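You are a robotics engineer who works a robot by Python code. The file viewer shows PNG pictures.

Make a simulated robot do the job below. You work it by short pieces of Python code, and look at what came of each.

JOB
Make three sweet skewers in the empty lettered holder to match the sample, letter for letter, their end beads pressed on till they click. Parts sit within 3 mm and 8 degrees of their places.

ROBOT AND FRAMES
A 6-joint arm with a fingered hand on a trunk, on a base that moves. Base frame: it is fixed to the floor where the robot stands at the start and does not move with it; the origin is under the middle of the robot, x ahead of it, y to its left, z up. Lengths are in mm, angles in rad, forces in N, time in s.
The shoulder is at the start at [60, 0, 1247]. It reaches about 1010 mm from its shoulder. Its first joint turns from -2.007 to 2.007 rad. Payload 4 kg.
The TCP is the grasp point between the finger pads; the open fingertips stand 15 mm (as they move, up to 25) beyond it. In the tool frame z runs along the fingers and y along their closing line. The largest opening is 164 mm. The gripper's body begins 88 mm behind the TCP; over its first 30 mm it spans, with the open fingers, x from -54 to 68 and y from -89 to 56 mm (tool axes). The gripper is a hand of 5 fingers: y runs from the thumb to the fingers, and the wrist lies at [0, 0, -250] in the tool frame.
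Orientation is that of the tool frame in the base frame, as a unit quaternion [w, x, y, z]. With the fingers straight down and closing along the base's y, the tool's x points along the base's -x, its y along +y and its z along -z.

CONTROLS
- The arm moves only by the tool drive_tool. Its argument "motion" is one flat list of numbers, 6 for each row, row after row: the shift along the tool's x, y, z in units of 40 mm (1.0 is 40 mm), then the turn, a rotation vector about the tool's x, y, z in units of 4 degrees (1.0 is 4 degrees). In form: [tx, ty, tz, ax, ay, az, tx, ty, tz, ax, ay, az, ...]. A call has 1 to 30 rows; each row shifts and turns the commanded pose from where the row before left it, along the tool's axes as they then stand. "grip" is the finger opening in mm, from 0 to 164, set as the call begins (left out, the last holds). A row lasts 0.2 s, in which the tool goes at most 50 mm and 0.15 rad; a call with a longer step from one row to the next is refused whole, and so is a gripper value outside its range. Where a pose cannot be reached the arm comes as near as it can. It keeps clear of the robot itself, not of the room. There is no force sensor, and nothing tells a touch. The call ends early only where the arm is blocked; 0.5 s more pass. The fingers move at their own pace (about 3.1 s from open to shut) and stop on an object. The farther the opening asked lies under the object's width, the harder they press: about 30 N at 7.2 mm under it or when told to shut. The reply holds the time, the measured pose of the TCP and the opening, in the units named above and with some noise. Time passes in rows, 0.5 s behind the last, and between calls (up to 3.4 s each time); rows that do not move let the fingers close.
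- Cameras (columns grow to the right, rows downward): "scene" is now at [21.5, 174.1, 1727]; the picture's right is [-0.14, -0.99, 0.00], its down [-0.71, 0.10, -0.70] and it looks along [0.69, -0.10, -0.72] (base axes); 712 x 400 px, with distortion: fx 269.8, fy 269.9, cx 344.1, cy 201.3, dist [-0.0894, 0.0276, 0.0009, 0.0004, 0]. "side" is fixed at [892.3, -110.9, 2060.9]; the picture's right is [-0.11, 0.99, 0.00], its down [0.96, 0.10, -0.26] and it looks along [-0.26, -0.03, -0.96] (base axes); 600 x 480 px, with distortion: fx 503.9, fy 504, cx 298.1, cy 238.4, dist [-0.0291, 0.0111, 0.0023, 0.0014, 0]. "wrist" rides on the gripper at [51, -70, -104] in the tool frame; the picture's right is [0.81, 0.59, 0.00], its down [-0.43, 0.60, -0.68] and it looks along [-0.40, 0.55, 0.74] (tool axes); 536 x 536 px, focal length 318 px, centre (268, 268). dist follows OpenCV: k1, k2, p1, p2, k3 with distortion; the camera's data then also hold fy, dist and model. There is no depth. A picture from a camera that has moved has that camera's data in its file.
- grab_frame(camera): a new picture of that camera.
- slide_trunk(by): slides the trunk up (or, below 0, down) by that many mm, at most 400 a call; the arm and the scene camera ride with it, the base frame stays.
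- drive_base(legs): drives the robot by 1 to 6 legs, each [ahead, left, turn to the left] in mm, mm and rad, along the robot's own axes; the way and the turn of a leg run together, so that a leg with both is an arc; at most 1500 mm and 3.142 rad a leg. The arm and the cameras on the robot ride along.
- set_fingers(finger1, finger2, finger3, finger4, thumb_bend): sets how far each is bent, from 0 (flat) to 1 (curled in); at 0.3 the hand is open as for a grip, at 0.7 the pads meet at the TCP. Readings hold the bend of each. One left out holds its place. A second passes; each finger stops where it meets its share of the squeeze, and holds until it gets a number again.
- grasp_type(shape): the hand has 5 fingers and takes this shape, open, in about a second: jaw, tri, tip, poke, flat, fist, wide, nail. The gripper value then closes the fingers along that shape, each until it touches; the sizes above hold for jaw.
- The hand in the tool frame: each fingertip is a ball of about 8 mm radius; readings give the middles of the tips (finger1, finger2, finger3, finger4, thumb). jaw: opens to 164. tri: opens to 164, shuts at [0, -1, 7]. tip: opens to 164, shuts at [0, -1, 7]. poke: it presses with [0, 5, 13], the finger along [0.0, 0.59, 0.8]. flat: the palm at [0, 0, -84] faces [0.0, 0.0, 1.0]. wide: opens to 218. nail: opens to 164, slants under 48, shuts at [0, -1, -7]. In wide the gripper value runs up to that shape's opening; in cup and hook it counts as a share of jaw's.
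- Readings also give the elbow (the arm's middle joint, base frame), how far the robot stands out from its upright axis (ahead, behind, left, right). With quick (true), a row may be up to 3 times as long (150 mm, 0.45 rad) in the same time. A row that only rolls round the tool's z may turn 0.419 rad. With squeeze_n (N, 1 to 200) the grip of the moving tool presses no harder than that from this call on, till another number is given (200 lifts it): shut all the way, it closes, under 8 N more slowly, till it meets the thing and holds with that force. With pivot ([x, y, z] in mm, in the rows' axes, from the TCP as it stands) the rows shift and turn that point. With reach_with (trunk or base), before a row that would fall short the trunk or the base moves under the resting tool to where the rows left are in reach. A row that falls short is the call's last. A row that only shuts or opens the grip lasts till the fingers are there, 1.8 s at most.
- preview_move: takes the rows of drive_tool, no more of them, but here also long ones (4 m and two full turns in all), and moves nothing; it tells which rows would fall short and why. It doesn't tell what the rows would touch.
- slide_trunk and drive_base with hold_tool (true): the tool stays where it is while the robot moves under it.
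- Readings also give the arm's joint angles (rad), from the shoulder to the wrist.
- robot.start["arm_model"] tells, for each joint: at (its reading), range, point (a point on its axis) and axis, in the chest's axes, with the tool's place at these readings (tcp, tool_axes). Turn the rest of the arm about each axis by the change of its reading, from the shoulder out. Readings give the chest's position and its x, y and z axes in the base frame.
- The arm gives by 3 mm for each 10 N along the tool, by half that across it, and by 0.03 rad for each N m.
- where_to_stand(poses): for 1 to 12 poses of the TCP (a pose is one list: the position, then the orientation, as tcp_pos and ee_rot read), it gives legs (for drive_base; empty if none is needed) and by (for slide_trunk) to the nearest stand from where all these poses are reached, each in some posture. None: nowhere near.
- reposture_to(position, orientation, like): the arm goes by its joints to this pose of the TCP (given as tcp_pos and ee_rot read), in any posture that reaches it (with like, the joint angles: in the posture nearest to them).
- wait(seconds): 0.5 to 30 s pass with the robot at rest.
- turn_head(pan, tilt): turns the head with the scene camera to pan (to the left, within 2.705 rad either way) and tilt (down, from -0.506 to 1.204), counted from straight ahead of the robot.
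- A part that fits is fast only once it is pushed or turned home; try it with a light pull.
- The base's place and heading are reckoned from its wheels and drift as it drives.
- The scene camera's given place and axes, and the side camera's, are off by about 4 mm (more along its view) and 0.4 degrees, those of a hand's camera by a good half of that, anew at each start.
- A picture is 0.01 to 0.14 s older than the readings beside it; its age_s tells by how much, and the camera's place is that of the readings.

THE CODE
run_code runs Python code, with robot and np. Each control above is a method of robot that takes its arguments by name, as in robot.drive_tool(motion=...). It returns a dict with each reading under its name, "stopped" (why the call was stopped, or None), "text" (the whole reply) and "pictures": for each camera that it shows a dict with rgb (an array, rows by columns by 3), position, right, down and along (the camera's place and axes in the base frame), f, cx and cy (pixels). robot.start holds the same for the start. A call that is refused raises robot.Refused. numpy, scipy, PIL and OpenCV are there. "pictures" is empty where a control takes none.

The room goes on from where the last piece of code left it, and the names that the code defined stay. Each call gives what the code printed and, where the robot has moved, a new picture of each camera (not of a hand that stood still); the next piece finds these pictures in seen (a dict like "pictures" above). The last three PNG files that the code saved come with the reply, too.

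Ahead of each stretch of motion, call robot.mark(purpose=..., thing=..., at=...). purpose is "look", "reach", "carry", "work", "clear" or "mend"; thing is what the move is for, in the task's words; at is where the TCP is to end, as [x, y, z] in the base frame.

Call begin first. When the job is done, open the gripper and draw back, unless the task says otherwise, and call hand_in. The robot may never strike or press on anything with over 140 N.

Request:
begin()

```text
The code runs in /workdir/runs/start0.
time: 0.0
tcp_pos: [327.7, -309.0, 1173.4]
ee_rot: [0.0, 0.0, 1.0, 0.001]
finger_gap: 163.9
shape: jaw
bend: [0.3, 0.3, 0.3, 0.3, 0.3]
fingertips: [[84.4, -27.5, 6.2], [53.1, 72.6, 7.4], [-52.8, 73.1, 7.4], [-85.3, -28.1, 7.0], [0.1, -90.0, 6.8]]
joint angles: [0.857, 0.01, 0.0, 2.105, 0.0, 1.026, -2.428]
elbow: [88.1, -33.8, 1600.3]
trunk travel left (down, up): [-775.0, 215.0]
robot x, y, heading: [-4.1, -6.1, 0.0]
stands out: [424.0, 308.0, 308.0, 408.0]
chest position: [0.0, -0.5, 1246.4]
chest axes: [[1.0, 0.0, -0.0004], [0.0, 1.0, 0.0], [0.0004, 0.0, 1.0]]
head pan, tilt: [-0.14, 0.799]
at 0 s; pictures: scene, wrist, side
```

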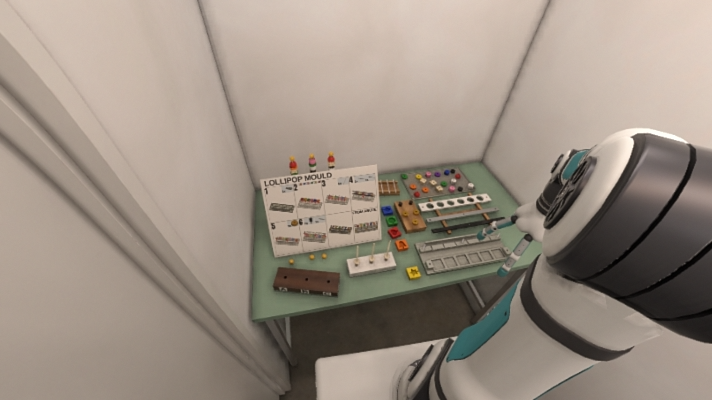

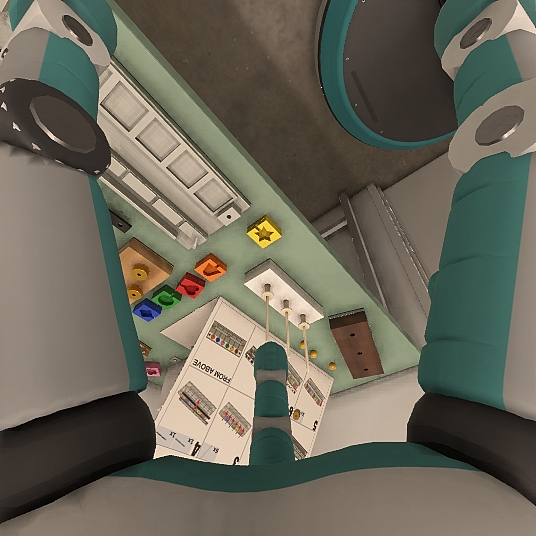

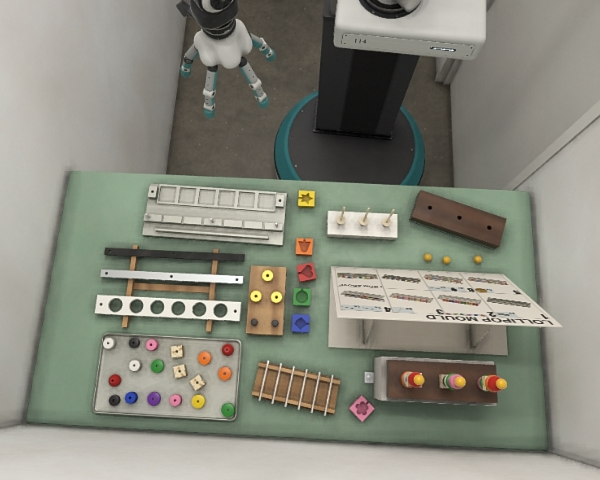

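```python
from PIL import Image
import cv2, json
st=robot.start
print(st.keys())
print(st['text'])
print(st['arm_model'])
for k,v in st['pictures'].items():
    print(k,{a:(b if a!='rgb' else b.shape) for a,b in v.items()})
def crop(p,box,s,name):
    im=p['rgb'] if isinstance(p,dict) else p
    x0,y0,x1,y1=box
    c=cv2.resize(np.ascontiguousarray(im[y0:y1,x0:x1]),None,fx=s,fy=s,interpolation=cv2.INTER_CUBIC)
    Image.fromarray(c).save(name)
P=st['pictures']
crop(P['scene'],(240,140,540,320),5,'a.png')
crop(P['side'],(20,160,320,440),4,'b.png')
crop(P['side'],(290,160,590,440),4,'c.png')
```

```text
dict_keys(['stopped', 'text', 'time', 'tcp_pos', 'ee_rot', 'finger_gap', 'shape', 'bend', 'fingertips', 'joint angles', 'elbow', 'trunk travel left (down, up)', 'robot x, y, heading', 'stands out', 'chest position', 'chest axes', 'head pan, tilt', 'pictures', 'arm_model'])
time: 0.0
tcp_pos: [327.7, -309.0, 1173.4]
ee_rot: [0.0, 0.0, 1.0, 0.001]
finger_gap: 163.9
shape: jaw
bend: [0.3, 0.3, 0.3, 0.3, 0.3]
fingertips: [[84.4, -27.5, 6.2], [53.1, 72.6, 7.4], [-52.8, 73.1, 7.4], [-85.3, -28.1, 7.0], [0.1, -90.0, 6.8]]
joint angles: [0.857, 0.01, 0.0, 2.105, 0.0, 1.026, -2.428]
elbow: [88.1, -33.8, 1600.3]
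trunk travel left (down, up): [-775.0, 215.0]
robot x, y, heading: [-4.1, -6.1, 0.0]
stands out: [424.0, 308.0, 308.0, 408.0]
chest position: [0.0, -0.5, 1246.4]
chest axes: [[1.0, 0.0, -0.0004], [0.0, 1.0, 0.0], [0.0004, 0.0, 1.0]]
head pan, tilt: [-0.14, 0.799]
{'at': [0.85748, 0.00995, 0.0, 2.10487, -0.00017, 1.02678, -2.42828], 'range': [[-1.95477, 1.95477], [-0.31416, 2.70526], [0.0, 0.0], [0.03491, 2.56563], [-2.86234, 2.86234], [-1.41372, 1.41372], [-3.00197, 3.00197]], 'point': [[59.5, 0.0, -99.6], [59.5, 0.0, 0.4], [60.1, -0.8, 106.2], [87.1, -32.1, 352.7], [172.8, -131.0, 319.1], [326.7, -308.9, 176.9], [326.7, -308.9, 106.9]], 'axis': [[0.0004, 0.0, -1.0], [0.7562, 0.6543, 0.0003], [0.0, 0.0, 0.0], [0.7562, 0.6543, 0.0003], [0.5601, -0.6471, -0.5173], [0.7562, 0.6544, 0.0002], [0.0004, -0.0001, -1.0]], 'slides': [False, False, False, False, False, False, False], 'tcp': [326.8, -308.9, -73.1], 'tool_axes': [[-1.0, -0.0001, -0.0004], [-0.0001, 1.0, -0.0001], [0.0004, -0.0001, -1.0]]}
scene {'position': array([  21.5,  174.1, 1727. ]), 'right': array([-0.1387, -0.9903,  0.    ]), 'down': array([-0.7102,  0.0994, -0.697 ]), 'along': array([ 0.6902, -0.0967, -0.7171]), 'f': 269.8, 'cx': 344.1, 'cy': 201.3, 'fy': 269.9, 'dist': array([-0.0894,  0.0276,  0.0009,  0.0004,  0.    ]), 'model': 'radial', 'age_s': 0.084, 'rgb': (400, 712, 3)}
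wrist {'position': array([ 277.6, -379.5, 1277.9]), 'right': array([-8.085e-01,  5.884e-01, -2.000e-04]), 'down': array([0.4322, 0.5942, 0.6783]), 'along': array([ 0.3992,  0.5484, -0.7348]), 'f': 317.5, 'cx': 268.0, 'cy': 268.0, 'age_s': 0.08, 'rgb': (536, 536, 3)}
side {'position': array([ 892.3, -110.9, 2060.9]), 'right': array([-0.1074,  0.9942,  0.    ]), 'down': array([ 0.9589,  0.1036, -0.264 ]), 'along': array([-0.2625, -0.0283, -0.9645]), 'f': 503.9, 'cx': 298.1, 'cy': 238.4, 'fy': 504.0, 'dist': array([-0.0291,  0.0111,  0.0023,  0.0014,  0.    ]), 'model': 'radial', 'age_s': 0.075, 'rgb': (480, 600, 3)}
at 0 s; pictures: a.png, b.png, c.png
```

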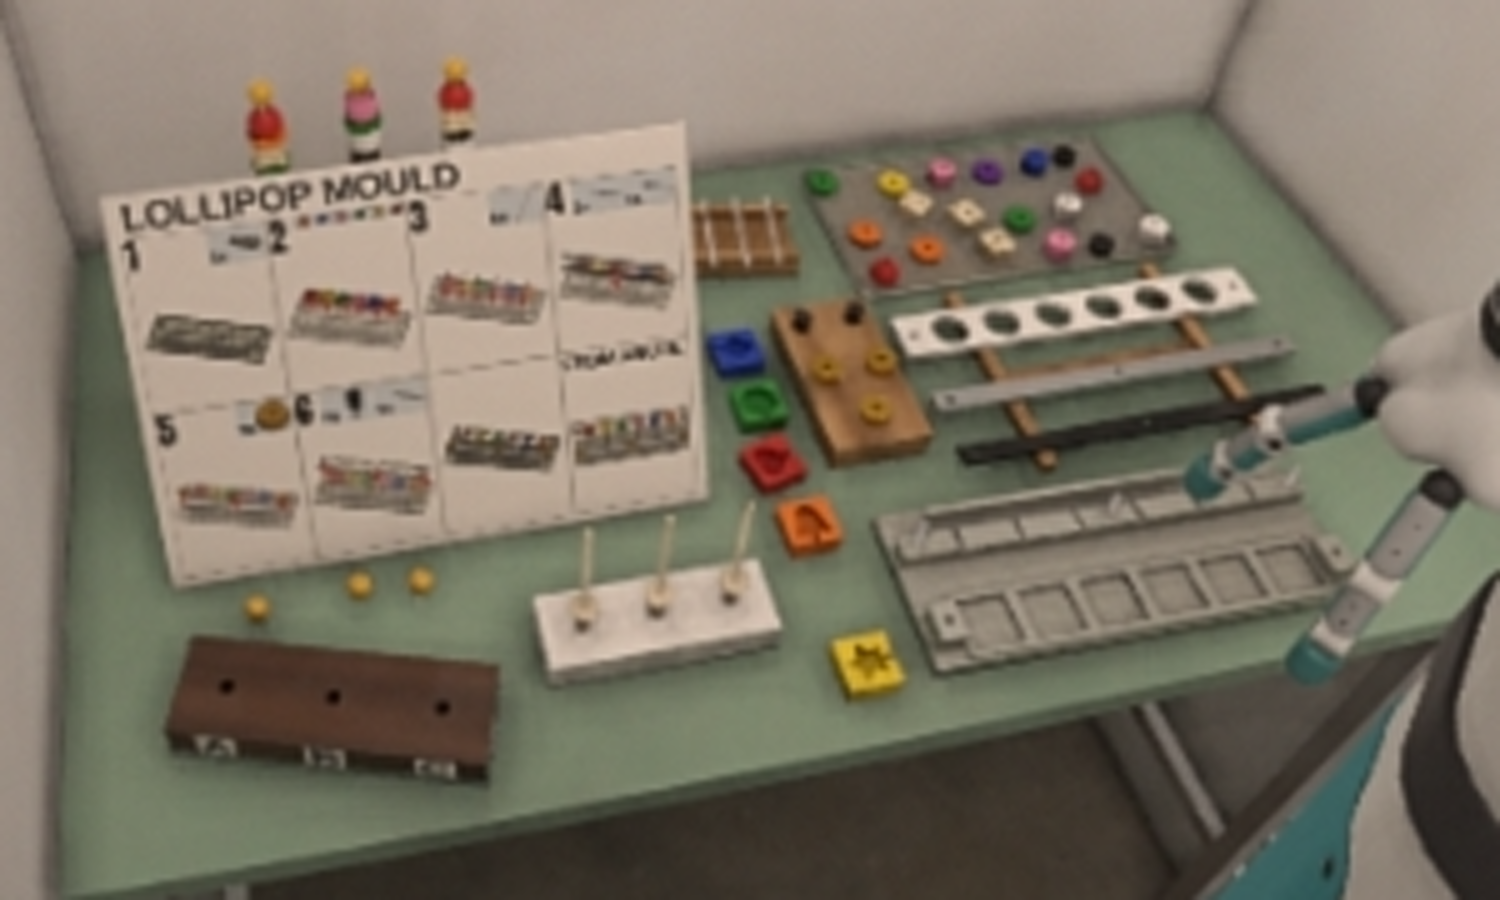

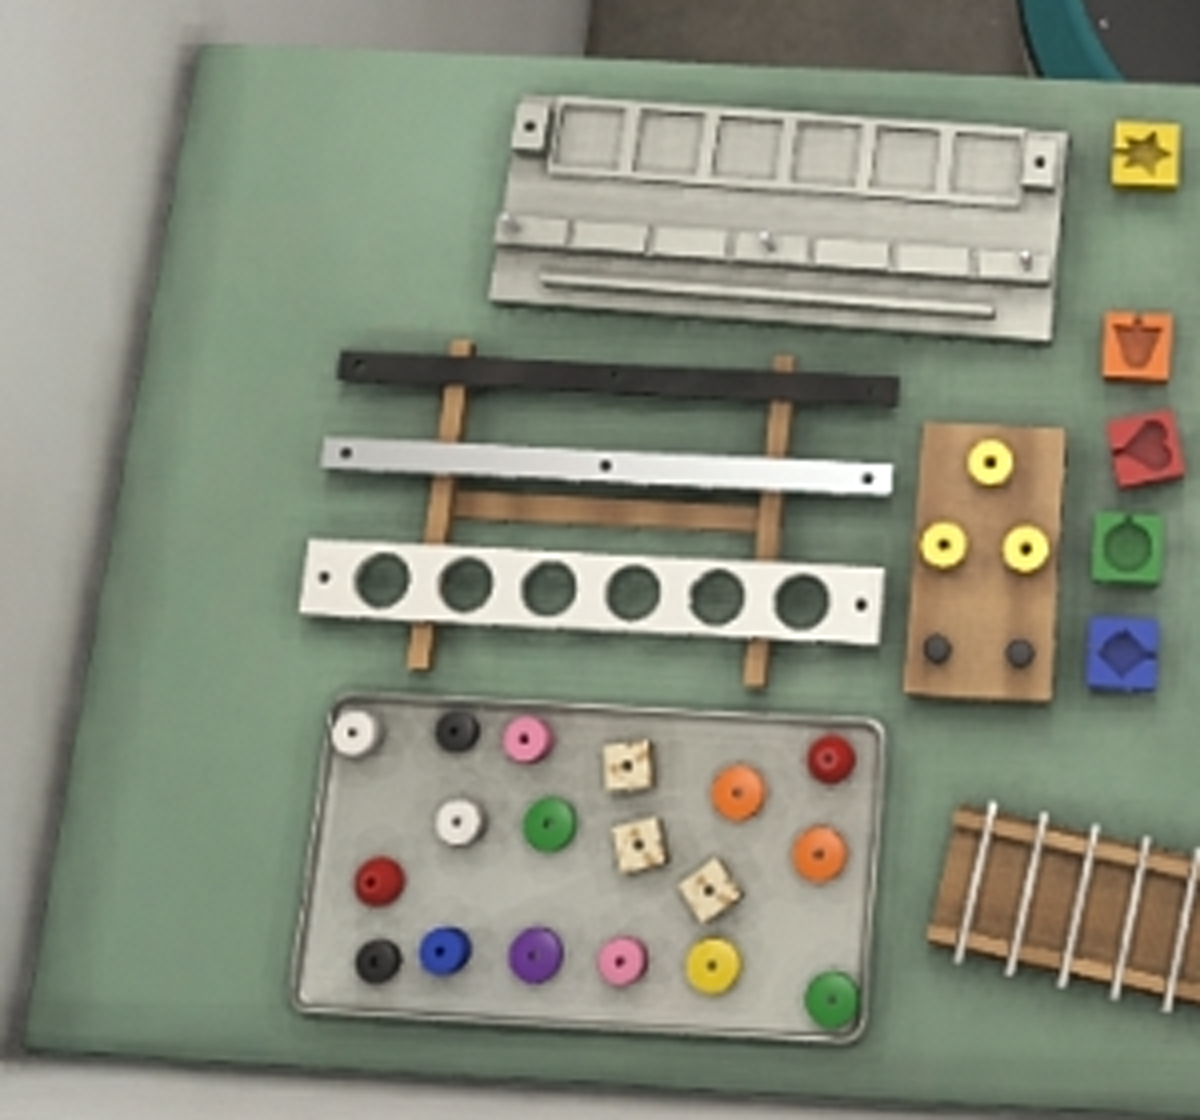

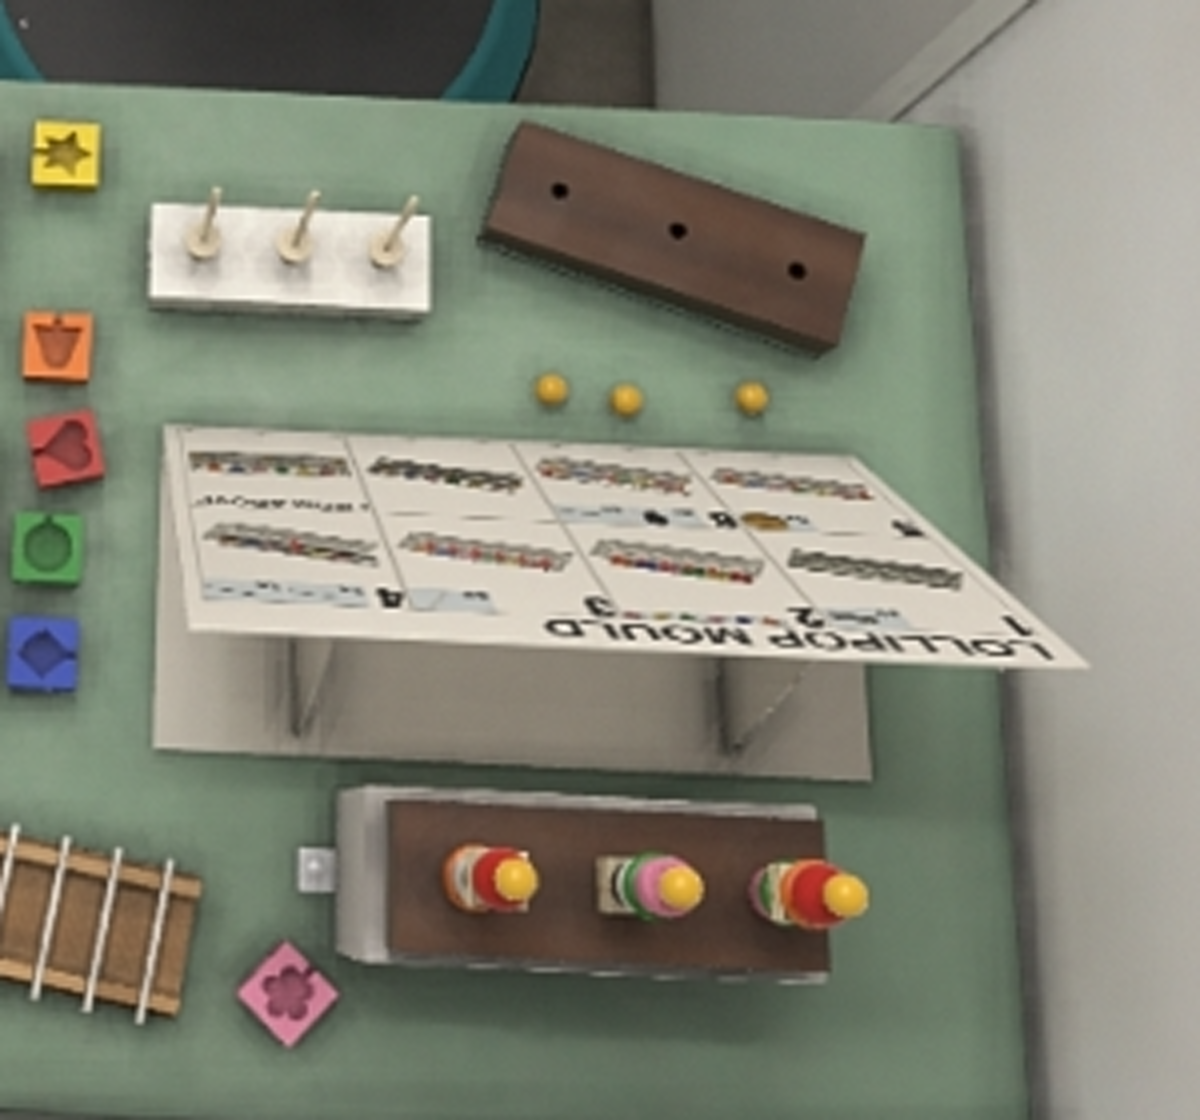

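```python
from scipy.spatial.transform import Rotation as Rot
from scipy.optimize import least_squares
def Kof(p):
    return np.array([[p['f'],0,p['cx']],[0,p.get('fy',p['f']),p['cy']],[0,0,1.]]), np.array(p.get('dist',np.zeros(5)),float)
def Rof(p):
    M=np.array([p['right'],p['down'],p['along']],float)
    U,S,Vt=np.linalg.svd(M); return U@Vt
def ray(p,uv):
    K,d=Kof(p)
    n=cv2.undistortPointsIter(np.array([[uv]],float),K,d,None,None,(cv2.TERM_CRITERIA_COUNT|cv2.TERM_CRITERIA_EPS,50,1e-9))[0,0]
    v=Rof(p).T@np.array([n[0],n[1],1.]); return np.array(p['position'],float),v/np.linalg.norm(v)
def proj(p,X):
    K,d=Kof(p); X=np.atleast_2d(np.array(X,float))
    Xc=(X-p['position'])@Rof(p).T
    uv,_=cv2.projectPoints(Xc,np.zeros(3),np.zeros(3),K,d)
    return uv[:,0,:].squeeze()
def onz(p,uv,z):
    o,v=ray(p,uv); return o+v*(z-o[2])/v[2]
def tri(*obs):
    A=np.zeros((3,3));b=np.zeros(3);rs=[]
    for p,uv in obs:
        o,v=ray(p,uv);M=np.eye(3)-np.outer(v,v);A+=M;b+=M@o;rs.append((o,M))
    X=np.linalg.solve(A,b)
    return X,[round(float(np.linalg.norm(M@(X-o))),1) for o,M in rs]
def grab(cam,n=1):
    ims=[]
    for i in range(n):
        r=robot.grab_frame(camera=cam); p=r['pictures'][cam]; ims.append(p['rgb'].astype(float))
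    p=dict(p); p['rgb']=np.clip(np.mean(ims,0)+.5,0,255).astype(np.uint8); return p
np.set_printoptions(precision=1,suppress=True)
def un(u,v,box,s): return (box[0]+(u+.5)/s-.5, box[1]+(v+.5)/s-.5)
A=lambda u,v:(P['scene'],un(u,v,(240,140),5))
B=lambda u,v:(P['side'],un(u,v,(20,160),4))
C=lambda u,v:(P['side'],un(u,v,(290,160),4))
pts={'holeA':(A(227,686),C(797,271)),'holeB':(A(334,696),C(678,230)),'holeC':(A(442,707),C(560,190)),
'bead1':(A(258,607),C(752,397)),'bead2':(A(359,585),C(626,399)),'bead3':(A(422,581),C(551,389)),
'tip1':(A(589,530),C(414,198)),'tip2':(A(670,518),C(315,193)),'tip3':(A(752,504),C(217,189)),
'col1':(A(585,607),C(387,250)),'col2':(A(658,594),C(295,247)),'col3':(A(735,581),C(203,243)),
's1':(A(261,94),C(846,895)),'s2':(A(359,81),C(680,887)),'s3':(A(455,70),C(516,878)),
'sheetTL':(A(101,198),C(1090,667)),'sheetTR':(A(684,121),C(190,630)),'sheetBL':(A(174,588),C(856,457)),'sheetBR':(A(708,497),C(165,425)),
'green':(A(822,181),B(832,998)),'white':(A(1154,227),B(353,733)),'red':(A(885,270),B(830,759)),
'tableNL':(A(60,893),C(958,127)),'tableFR':(A(1210,105),B(22,1045))}
for k,v in pts.items(): print(k,*tri(*v))
r=robot.grab_frame(camera='side'); print(r['text'])
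```

```text
holeA [496.6 311.8 892.2] [0.0, 0.0]
holeB [478.8 239.  893.4] [0.2, 0.2]
holeC [460.9 166.8 893.1] [0.5, 0.5]
bead1 [571.9 293.4 868.7] [0.1, 0.1]
bead2 [581.4 217.9 867.8] [0.6, 0.6]
bead3 [579.6 171.8 866.5] [0.2, 0.2]
tip1 [ 514.9   60.8 1002.3] [0.8, 0.8]
tip2 [ 517.6    6.3 1001.1] [1.0, 1.0]
tip3 [ 520.9  -48.8 1001.3] [0.0, 0.0]
col1 [515.6  60.9 908.2] [0.1, 0.1]
col2 [519.5   7.  906.6] [0.8, 0.8]
col3 [522.6 -48.9 906.3] [0.1, 0.1]
s1 [ 865.3  256.4 1112.2] [0.5, 0.5]
s2 [ 869.8  181.3 1112.7] [0.0, 0.0]
s3 [ 873.8  107.2 1112.5] [0.1, 0.1]
sheetTL [ 751.4  365.9 1120.3] [0.8, 0.8]
sheetTR [ 778.8  -50.5 1119.4] [0.3, 0.3]
sheetBL [600.8 357.9 862.8] [1.0, 1.0]
sheetBR [626.9 -58.9 863.9] [0.7, 0.7]
green [ 981.1 -259.7  867.2] [1.7, 1.7]
white [ 867.1 -556.6  873.5] [2.0, 2.0]
red [ 850.7 -279.8  868.1] [1.3, 1.3]
tableNL [378.8 424.1 861.7] [0.6, 0.6]
tableFR [1057.1 -718.9  860. ] [1.9, 1.9]
taken
at 0 s; pictures: none, as the robot has not moved
```

```python
S0=grab('side',12); H0=grab('scene',12); W0=grab('wrist',4)
print(robot.grab_frame(camera='side').keys())
crop(S0,(0,0,600,480),2.5,'a.png')
crop(H0,(180,100,600,400),3.5,'b.png')
crop(W0,(0,0,536,536),2,'c.png')
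```

```text
dict_keys(['stopped', 'text', 'taken', 'pictures'])
at 0 s; pictures: a.png, b.png, c.png
```

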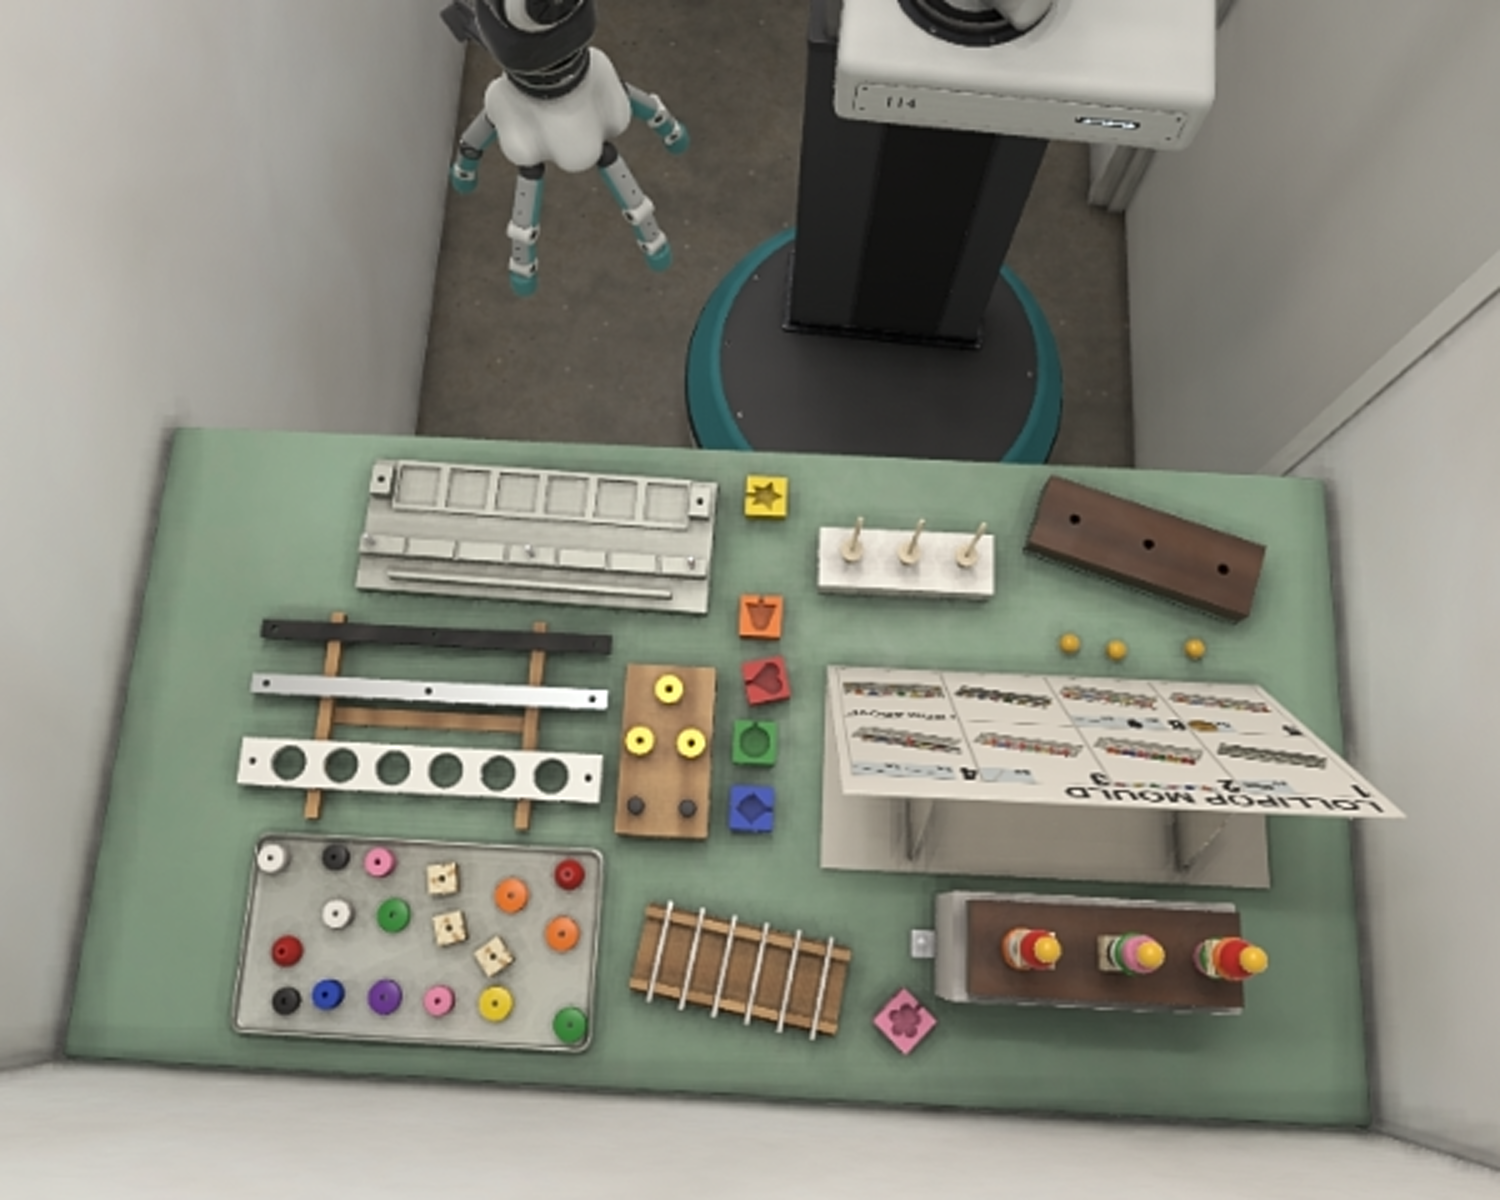

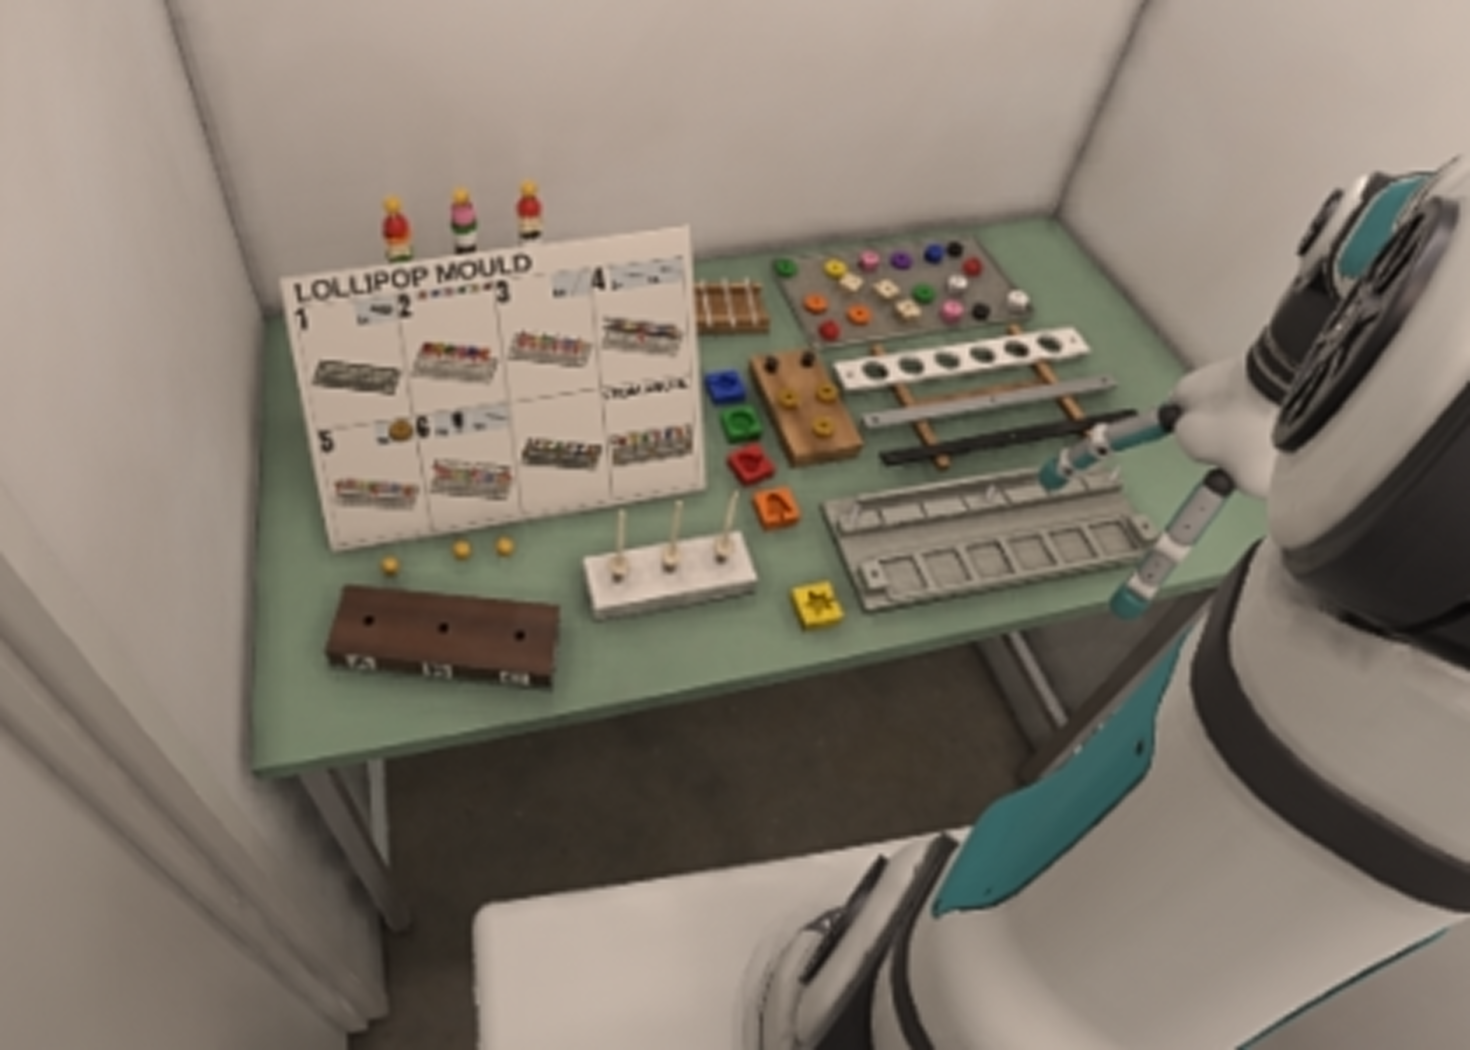

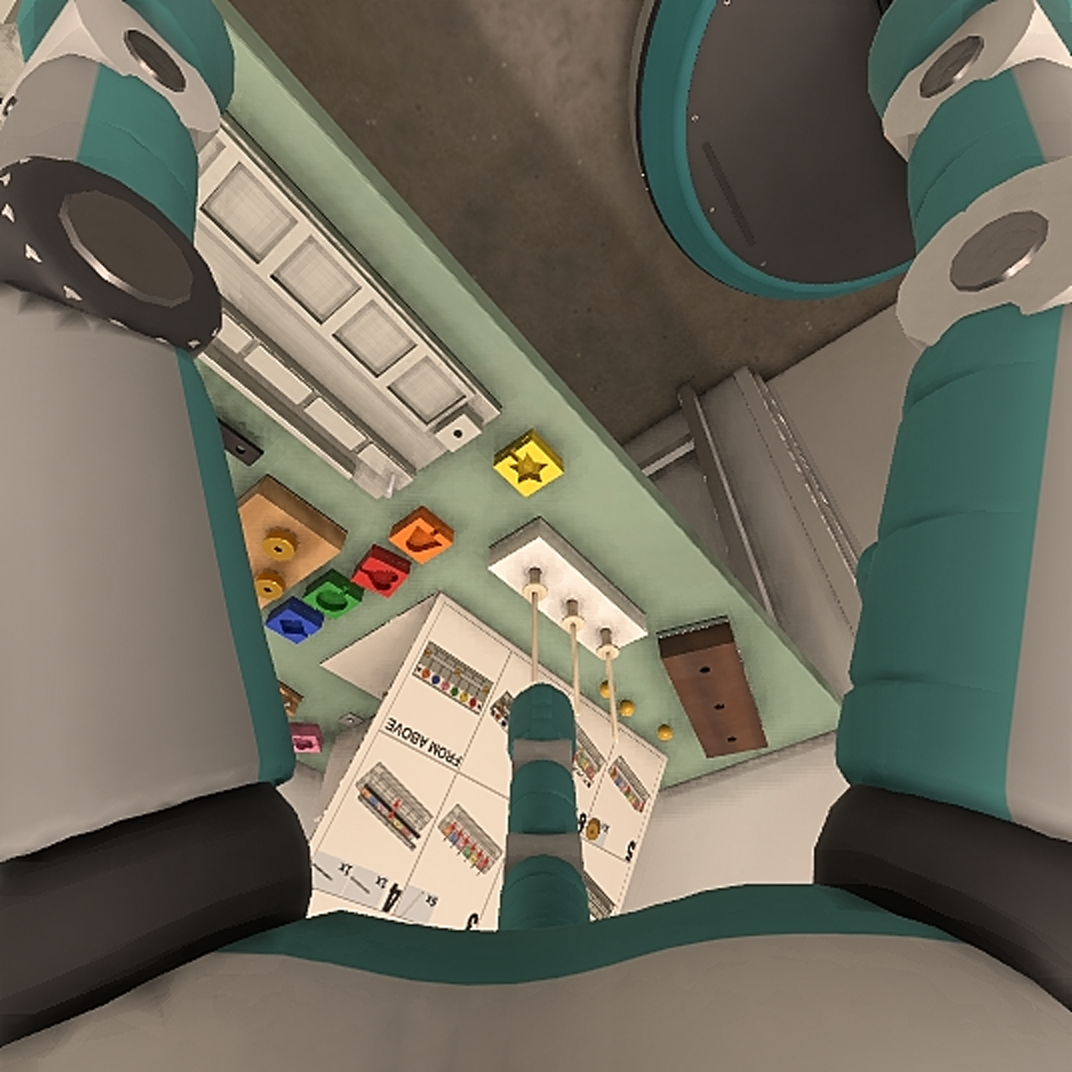

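```python
a=lambda u,v:(S0,un(u,v,(0,0),2.5))
b=lambda u,v:(H0,un(u,v,(180,100),3.5))
w=lambda u,v:(W0,un(u,v,(0,0),2))
for n,o in dict(NL=a(1323,481),NR=a(176,429),FR=a(63,1057),FL=a(1370,1127)).items(): print(n,onz(*o,860))
for n,o in dict(wallL1=a(1136,460),wallL2=a(1126,215),door=a(1092,200),wallR1=a(417,430),wallR2=a(465,50)).items(): print(n,onz(*o,0))
print('plat',tri(a(1212,100),b(478,905)))
print('plat low', onz(*a(1185,150),990),onz(*a(838,116),990))
print('column', onz(*a(790,325),300),onz(*a(978,342),300))
print('leg',onz(*b(400,928),0), onz(*b(1030,780),0), onz(*w(690,388),0))
print('stick',tri(A(735,581),C(203,243),w(535,591)))
print('holeC',tri(A(442,707),C(560,190),w(705,670)))
print('holeA',tri(A(227,686),C(797,271),w(731,739)))
print('bead1',tri(A(258,607),C(752,397),w(664,732)))
AM=st['arm_model']
ax=np.array(AM['axis']);pt=np.array(AM['point']);q0=np.array(AM['at']);rng=np.array(AM['range'])
def fk(q,full=False):
    R=np.eye(3);t=np.zeros(3);ps=[]
    for i in range(7):
        ps.append(R@pt[i]+t)
        if i==2: continue
        Ri=Rot.from_rotvec(ax[i]/np.linalg.norm(ax[i])*(q[i]-q0[i])).as_matrix()
        t=t+R@(pt[i]-Ri@pt[i]);R=R@Ri
    p=R@np.array(AM['tcp'])+t;Rt=R@np.array(AM['tool_axes']).T
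    return (p,Rt,ps) if full else (p,Rt)
print(np.linalg.norm(pt[3]-pt[1]),np.linalg.norm(pt[5]-pt[3]))
tray={'white1':(353,733),'black1':(457,731),'pink1':(525,739),'nou1':(627,765),'orange1':(737,792),'red1':(830,759),'white2':(457,821),'green1':(547,823),'nou2':(638,845),'orange2':(819,854),'red2':(374,881),'nou3':(709,889),'black2':(376,961),'blue':(440,951),'purple':(535,955),'pink2':(620,962),'yellow':(712,965),'green2':(831,999)}
for k,v in tray.items(): print(k,onz(*B(*v),876))
```

```text
NL [380.1 424.9 860. ]
NR [ 449.3 -752.2  860. ]
FR [1061.3 -716.6  860. ]
FL [992.1 459.2 860. ]
wallL1 [ 10.4 481.2   0. ]
wallL2 [-477.7  451.9    0. ]
door [-502.5  387.8    0. ]
wallR1 [  89.8 -782.5    0. ]
wallR2 [-707.2 -834.2    0. ]
plat (array([ 164.8,  209. , 1147.5]), [0.0, 0.0])
plat low [100.6 237.7 990. ] [  99.8 -105.1  990. ]
column [ -26.8 -141.9  300. ] [-29.5 148.3 300. ]
leg [429.9 407.7   0. ] [ 504.7 -728.1    0. ] [424.5 409.5   0. ]
stick (array([521.7, -48.8, 904.4]), [1.7, 0.3, 1.9])
holeC (array([460.3, 166.9, 889.6]), [2.4, 0.8, 2.0])
holeA (array([496.3, 312.2, 888.9]), [1.9, 1.1, 1.7])
bead1 (array([571.8, 294. , 863.5]), [2.9, 1.6, 2.6])
354.83441208541205 406.1182586390323
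white1 [ 866.4 -557.6  876. ]
black1 [ 858.6 -497.4  876. ]
pink1 [ 858.7 -457.2  876. ]
nou1 [ 866.7 -395.8  876. ]
orange1 [ 874.7 -330.3  876. ]
red1 [ 850.5 -279.8  876. ]
white2 [ 908.4 -487.8  876. ]
green1 [ 903.8 -436.1  876. ]
nou2 [ 910.  -382.1  876. ]
orange2 [ 903.6 -278.5  876. ]
red2 [ 946.3 -528.8  876. ]
nou3 [ 929.4 -337.9  876. ]
black2 [ 989. -519.  876.]
blue [ 979.6 -483.9  876. ]
purple [ 975.7 -430.   876. ]
pink2 [ 974.1 -381.6  876. ]
yellow [ 969.9 -329.8  876. ]
green2 [ 980.5 -260.6  876. ]
at 0 s; pictures: none, as the robot has not moved
```

```python
def Rz(a): return Rot.from_euler('z',a).as_matrix()
RD=np.array([[-1,0,0],[0,1,0],[0,0,-1.]])
def Rt(yaw,tilt=0,tdir=0):
    # yaw(deg): base azimuth of the tool's +y ; tilt: fingers lean toward azimuth tdir
    R=Rz(np.radians(yaw-90))@RD
    a=np.radians(tdir); k=np.array([np.sin(a),-np.cos(a),0])
    return Rot.from_rotvec(k*np.radians(tilt)).as_matrix()@R
print(Rt(90,20,0)[:,2]*100)
def quat(R):
    x,y,z,w_=Rot.from_matrix(R).as_quat(); return [w_,x,y,z]
def q2R(q): return Rot.from_quat([q[1],q[2],q[3],q[0]]).as_matrix()
def ik(p,R,stand,qi=None):
    Rc=Rz(stand[2]); pc=Rc.T@(np.array(p,float)-[stand[0],stand[1],stand[3]]); Rr=Rc.T@R
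    idx=[0,1,3,4,5,6]
    def f(x):
        q=np.zeros(7);q[idx]=x;pp,RR=fk(q)
        return np.r_[pp-pc,300*Rot.from_matrix(RR@Rr.T).as_rotvec()]
    best=None
    for j6 in ([-2,0,2] if qi is None else [0]):
        x0=np.array([-np.arctan2(pc[1],pc[0]-60),0.5,1.5,0,1.0,j6]) if qi is None else np.array(qi)[idx]
        s=least_squares(f,np.clip(x0,rng[idx,0]+1e-3,rng[idx,1]-1e-3),bounds=(rng[idx,0],rng[idx,1]))
        if best is None or s.cost<best.cost-1e-6: best=s
    return np.round(best.x,2).tolist(),round(float(np.sqrt(2*best.cost)),1)
stand=(280,-330,0.5,1246.4)
for n,p,R in [('black2',(989,-519,885),Rt(3)),('black2up',(989,-519,960),Rt(3)),('green2',(980,-260,885),Rt(3)),('white1',(866,-557,890),Rt(-45)),('mid',(570,-150,1030),Rt(50)),
  ('stick3',(521,-49,1050),Rt(76)),('A',(497,312,1050),Rt(76)),('Alow',(497,312,920),Rt(76)),('C',(461,167,1050),Rt(76)),('bead',(572,293,880),Rt(76)),
  ('look',(790,180,1190),Rt(-33,0,0)),('look',(800,180,1190),Rt(-33,15,3))]:
    print(n,ik(p,R,stand))
ps=[robot.grab_frame(camera='wrist')['pictures']['wrist'] for i in range(8)]
np.set_printoptions(precision=4)
print(np.array([np.r_[p['position'],p['along']] for p in ps]))
np.set_printoptions(precision=2)
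```

```text
[ 34.2   0.  -94. ]
black2 ([0.82, 1.19, 1.01, -0.0, 0.94, -0.37], 0.0)
black2up ([0.82, 1.06, 1.06, -0.0, 1.02, -0.37], 0.0)
green2 ([0.44, 1.07, 1.26, -0.0, 0.82, 0.01], 0.0)
white1 ([0.95, 0.93, 1.53, -0.0, 0.69, 0.34], 0.0)
mid ([-0.07, 0.0, 2.57, -0.0, 0.59, -0.31], 7.7)
stick3 ([-0.43, 0.01, 2.49, 0.0, 0.65, -0.4], 0.0)
A ([-0.81, 0.75, 1.36, 0.0, 1.02, -0.02], 0.0)
Alow ([-0.81, 0.96, 1.35, 0.0, 0.82, -0.02], 0.0)
C ([-0.8, 0.4, 1.96, 0.0, 0.79, -0.02], 0.0)
bead ([-0.69, 1.06, 1.29, 0.0, 0.79, -0.14], 0.0)
look ([-0.31, 0.72, 1.07, 0.0, 1.36, 1.39], 0.0)
look ([-0.37, 0.59, 1.29, -0.21, 1.09, 1.53], 0.0)
[[ 277.6    -379.5    1277.9       0.3992    0.5484   -0.7348]
 [ 277.6    -379.5    1277.9       0.3992    0.5484   -0.7348]
 [ 277.6    -379.5    1277.9       0.3992    0.5484   -0.7348]
 [ 277.6    -379.5    1277.9       0.3992    0.5484   -0.7348]
 [ 277.6    -379.5    1277.9       0.3992    0.5484   -0.7348]
 [ 277.6    -379.5    1277.9       0.3992    0.5484   -0.7348]
 [ 277.6    -379.5    1277.9       0.3992    0.5484   -0.7348]
 [ 277.6    -379.5    1277.9       0.3992    0.5484   -0.7348]]
at 0 s; pictures: none, as the robot has not moved
```

```python
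th=0.5
d=np.array([255+4.1,-335+6.1,0]); leg=Rz(-th/2)@d/(np.sin(th/2)/(th/2))
end=Rz(th)@np.array([327.7,-309,0])+[255,-335,1173.4]
robot.mark(purpose='reach',thing='the table with the sticks, sweets and holder',at=end.tolist())
r=robot.drive_base(legs=[[float(leg[0]),float(leg[1]),th]])
print(r['text'])
```

```text
time: 2.8
tcp_pos: [690.0, -440.0, 1173.0]
ee_rot: [0.0, -0.247, 0.969, 0.0]
finger_gap: 163.9
shape: jaw
bend: [0.3, 0.3, 0.3, 0.3, 0.3]
fingertips: [[84.4, -27.5, 6.2], [53.1, 72.6, 7.4], [-52.8, 73.1, 7.4], [-85.3, -28.1, 7.0], [0.1, -90.0, 6.8]]
joint angles: [0.857, 0.01, 0.0, 2.105, 0.0, 1.026, -2.428]
elbow: [346.4, -311.0, 1595.8]
trunk travel left (down, up): [-775.0, 215.0]
robot x, y, heading: [254.7, -326.5, 0.497]
stands out: [424.0, 339.0, 308.0, 407.0]
chest position: [256.5, -326.2, 1247.5]
chest axes: [[0.8779, 0.4788, -0.0002], [-0.4788, 0.8779, -0.0006], [-0.0001, 0.0006, 1.0]]
head pan, tilt: [-0.14, 0.799]
at 3 s; pictures: scene, wrist, side
```

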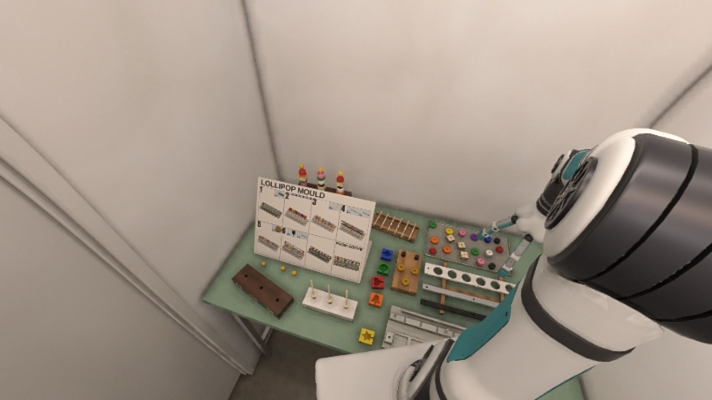

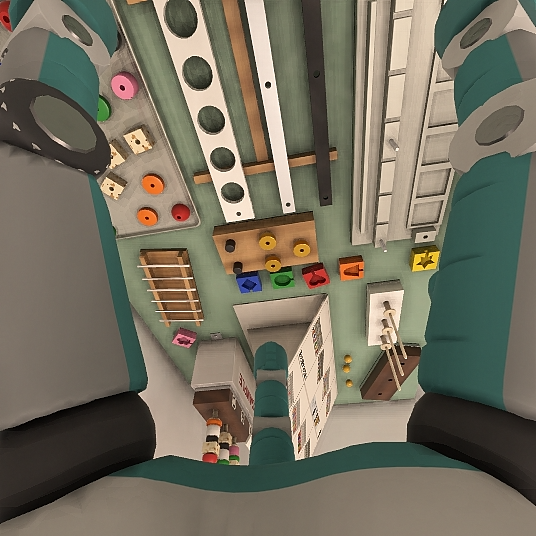

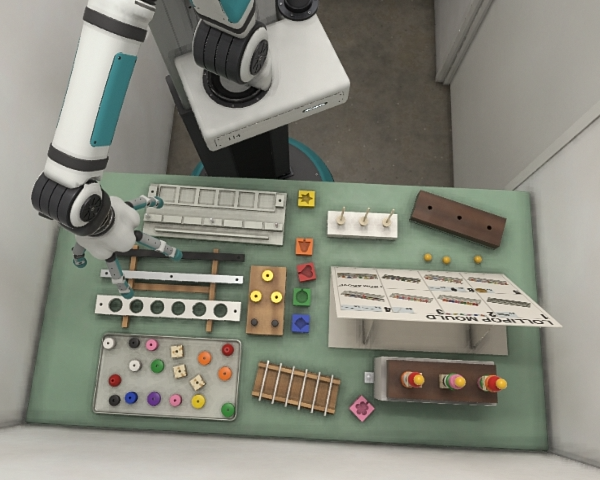

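```python
S1=grab('side',8); H1=grab('scene',12); W1=grab('wrist',8)
print({a:b for a,b in W1.items() if a!='rgb'})
crop(W1,(160,320,300,480),7,'a.png')
crop(H1,(270,150,370,220),12,'b.png')
crop(W1,(330,260,440,420),7,'c.png')
```

```text
{'position': array([ 680. , -526.5, 1278.5]), 'right': array([-0.99,  0.13, -0.  ]), 'down': array([0.09, 0.73, 0.68]), 'along': array([ 0.09,  0.67, -0.74]), 'f': 317.5, 'cx': 268.0, 'cy': 268.0, 'age_s': 0.069}
at 3 s; pictures: a.png, b.png, c.png
```

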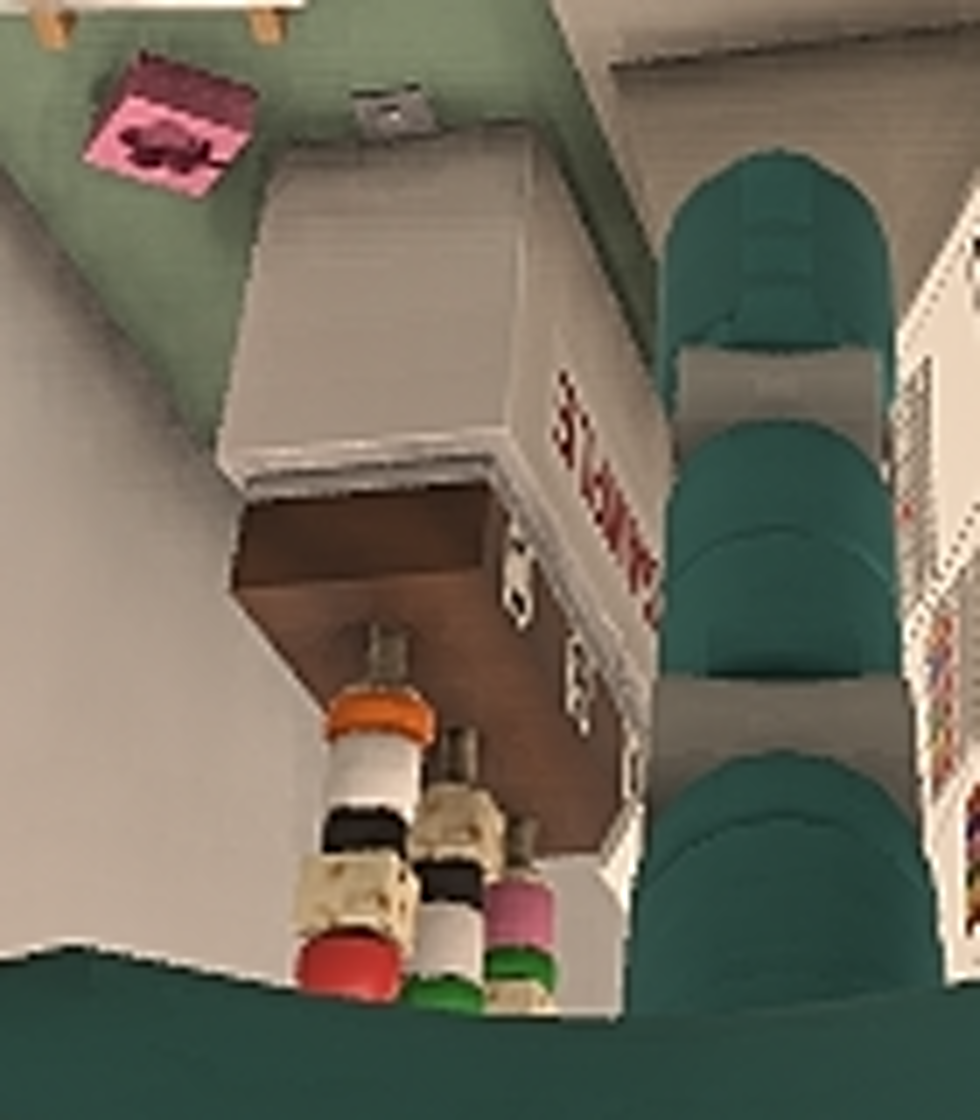

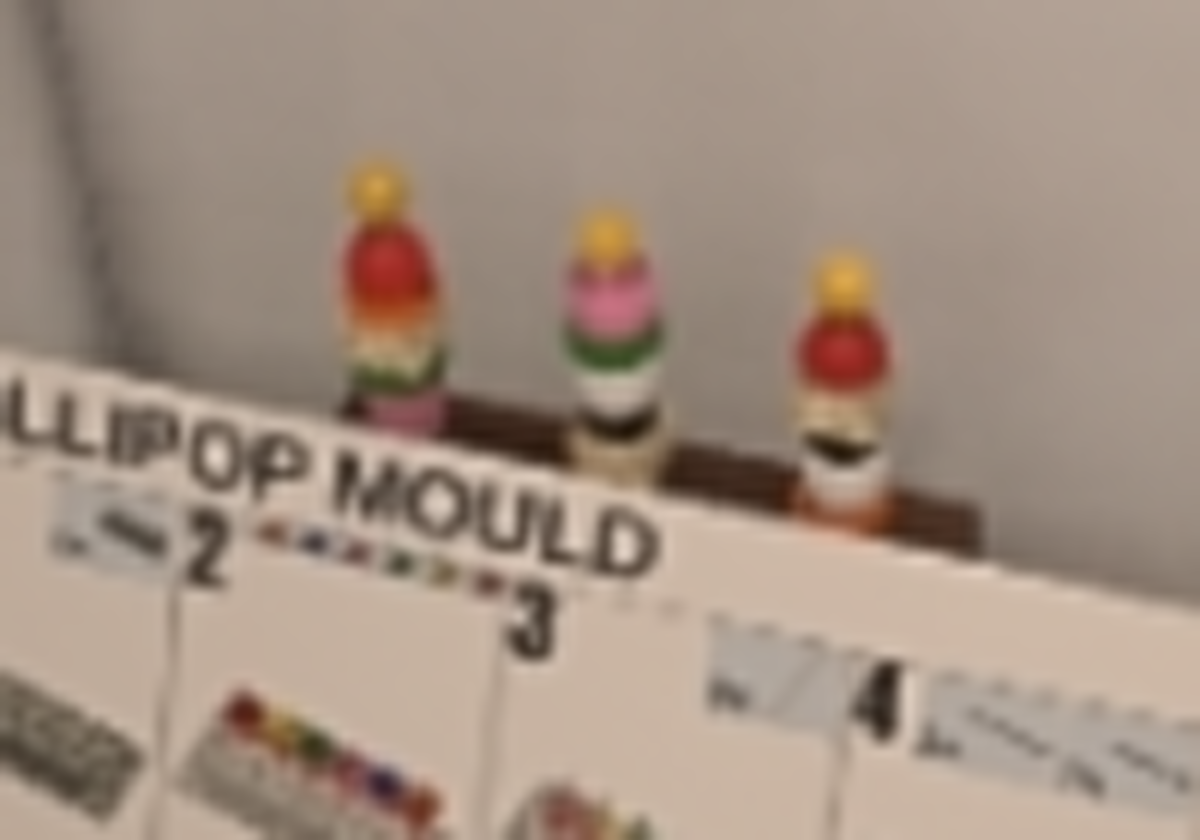

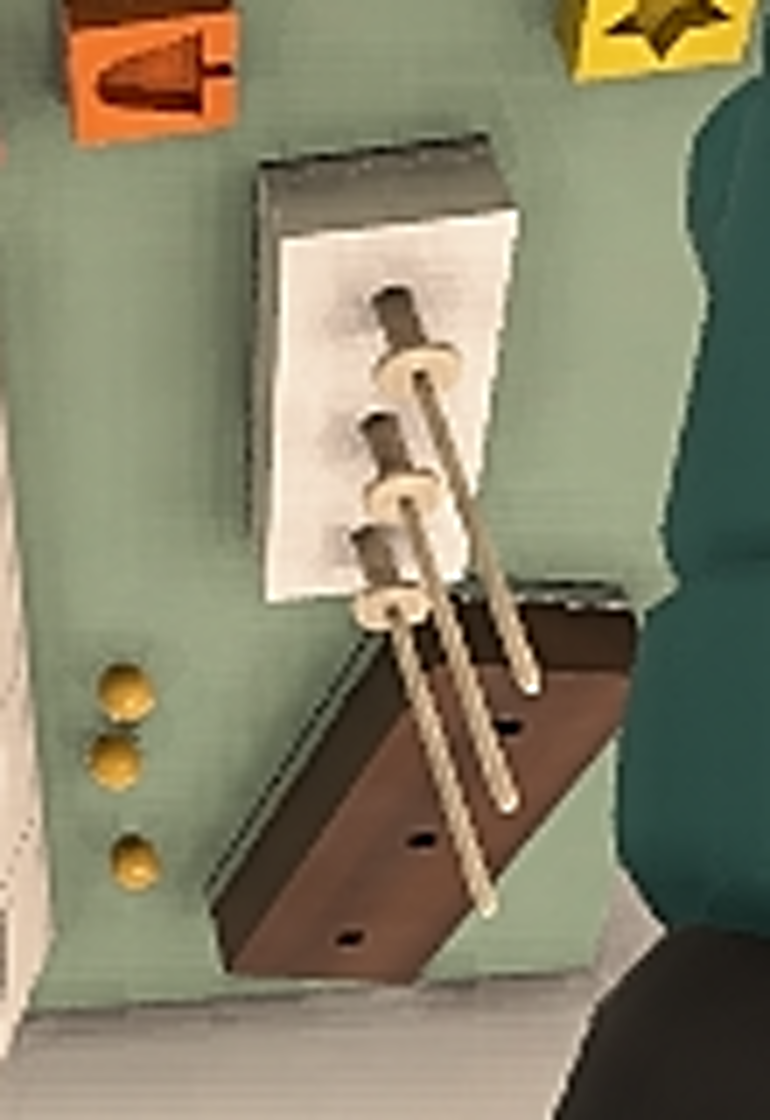

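```python
from scipy.spatial.transform import Slerp
class G: pass
g=G(); g.r=r; g.cp=np.array(r['tcp_pos'],float); g.cR=Rt(90+np.degrees(0.499)); g.log=[]
def meas(r=None):
    r=r or g.r; return np.array(r['tcp_pos'],float),q2R(r['ee_rot'])
def path(wps,v=46,acc=16,vend=None,blend=60,wmax=0.135,p0=None,R0=None):
    # wps: list of (pos,R or None[,blend]); rounded corners, ramped speed
    ps=[g.cp if p0 is None else p0]+[np.array(w[0],float) for w in wps]
    Rs=[g.cR if R0 is None else R0]+[w[1] for w in wps]
    bl=[0]+[w[2] if len(w)>2 else blend for w in wps]
    L=np.r_[0,np.cumsum([max(np.linalg.norm(ps[i+1]-ps[i]),1e-3) for i in range(len(ps)-1)])]
    if Rs[-1] is None: Rs[-1]=[x for x in Rs if x is not None][-1]
    ki=[i for i in range(len(Rs)) if Rs[i] is not None]
    sl=Slerp(L[ki],Rot.from_matrix([Rs[i] for i in ki]))
    s=np.linspace(0,L[-1],1500)
    lin=lambda x:np.array([np.interp(x,L,[p[k] for p in ps]) for k in range(3)]).T
    X=lin(s)
    for i in range(1,len(ps)-1):
        b1=min(bl[i],(L[i]-L[i-1])*(0.5 if i>1 else 0.9)); b2=min(bl[i],(L[i+1]-L[i])*(0.5 if i<len(ps)-2 else 0.9))
        if b1<=0 or b2<=0: continue
        m=(s>L[i]-b1)&(s<L[i]+b2); t=((s[m]-(L[i]-b1))/(b1+b2))[:,None]
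        X[m]=(1-t)**2*lin(L[i]-b1)+2*t*(1-t)*ps[i]+t**2*lin(L[i]+b2)
    RR=sl(np.clip(s,0,L[-1]))
    ds=np.maximum(np.linalg.norm(np.diff(X,axis=0),axis=1),(RR[:-1].inv()*RR[1:]).magnitude()*46/wmax)+1e-9
    u=np.r_[0,np.cumsum(ds)]
    a2=acc if vend is None else vend
    vv=np.minimum(v,np.minimum(np.sqrt(2*acc*(u[:-1]+ds/2)),np.sqrt(2*a2*(u[-1]-u[:-1]-ds/2))))
    T=np.r_[0,np.cumsum(ds/vv)]; n=max(1,int(np.ceil(T[-1])))
    si=np.interp(np.arange(1,n+1)*T[-1]/n,T,s)
    return [(np.array([np.interp(x,s,X[:,k]) for k in range(3)]),sl(min(x,L[-1])).as_matrix()) for x in si]
def rows(poses):
    p,R=g.cp,g.cR;out=[]
    for q,Q in poses:
        out+=list(R.T@(q-p)/40)+list(np.degrees(Rot.from_matrix(R.T@Q).as_rotvec())/4);p,R=q,Q
    return [float(x) for x in out]
def report(r):
    p,R=meas(r)
    print('t',r['time'],'stop',r['stopped'],'tcp',p,'err',p-g.cp,'rot err deg',np.degrees(Rot.from_matrix(R@g.cR.T).as_rotvec()),'gap',r['finger_gap'],'q',r['joint angles'],'chest z',r['chest position'][2])
    print('  tips',r['fingertips'])
def run(poses,**kw):
    assert len(poses)<=30,len(poses)
    r=robot.drive_tool(motion=rows(poses),**kw); g.r=r
    g.cp,g.cR=poses[-1]; g.log.append((g.cp,g.cR,{k:v for k,v in r.items() if k!='pictures'}))
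    report(r)
    if r['stopped']: print(r['text'])
    return r
def prev(poses): print(len(poses),'rows:',robot.preview_move(motion=rows(poses))['text'])
ps=path([((795,110,1168),Rt(62))])
prev(ps)
```

```text
15 rows: every row is in reach
fingertips at the last pose, as now bent (base frame): [[707.0, 124.0, 1161.0], [783.0, 199.0, 1161.0], [877.0, 149.0, 1161.0], [858.0, 45.0, 1161.0], [753.0, 30.0, 1161.0]]
at 3 s; pictures: scene, wrist, side
```

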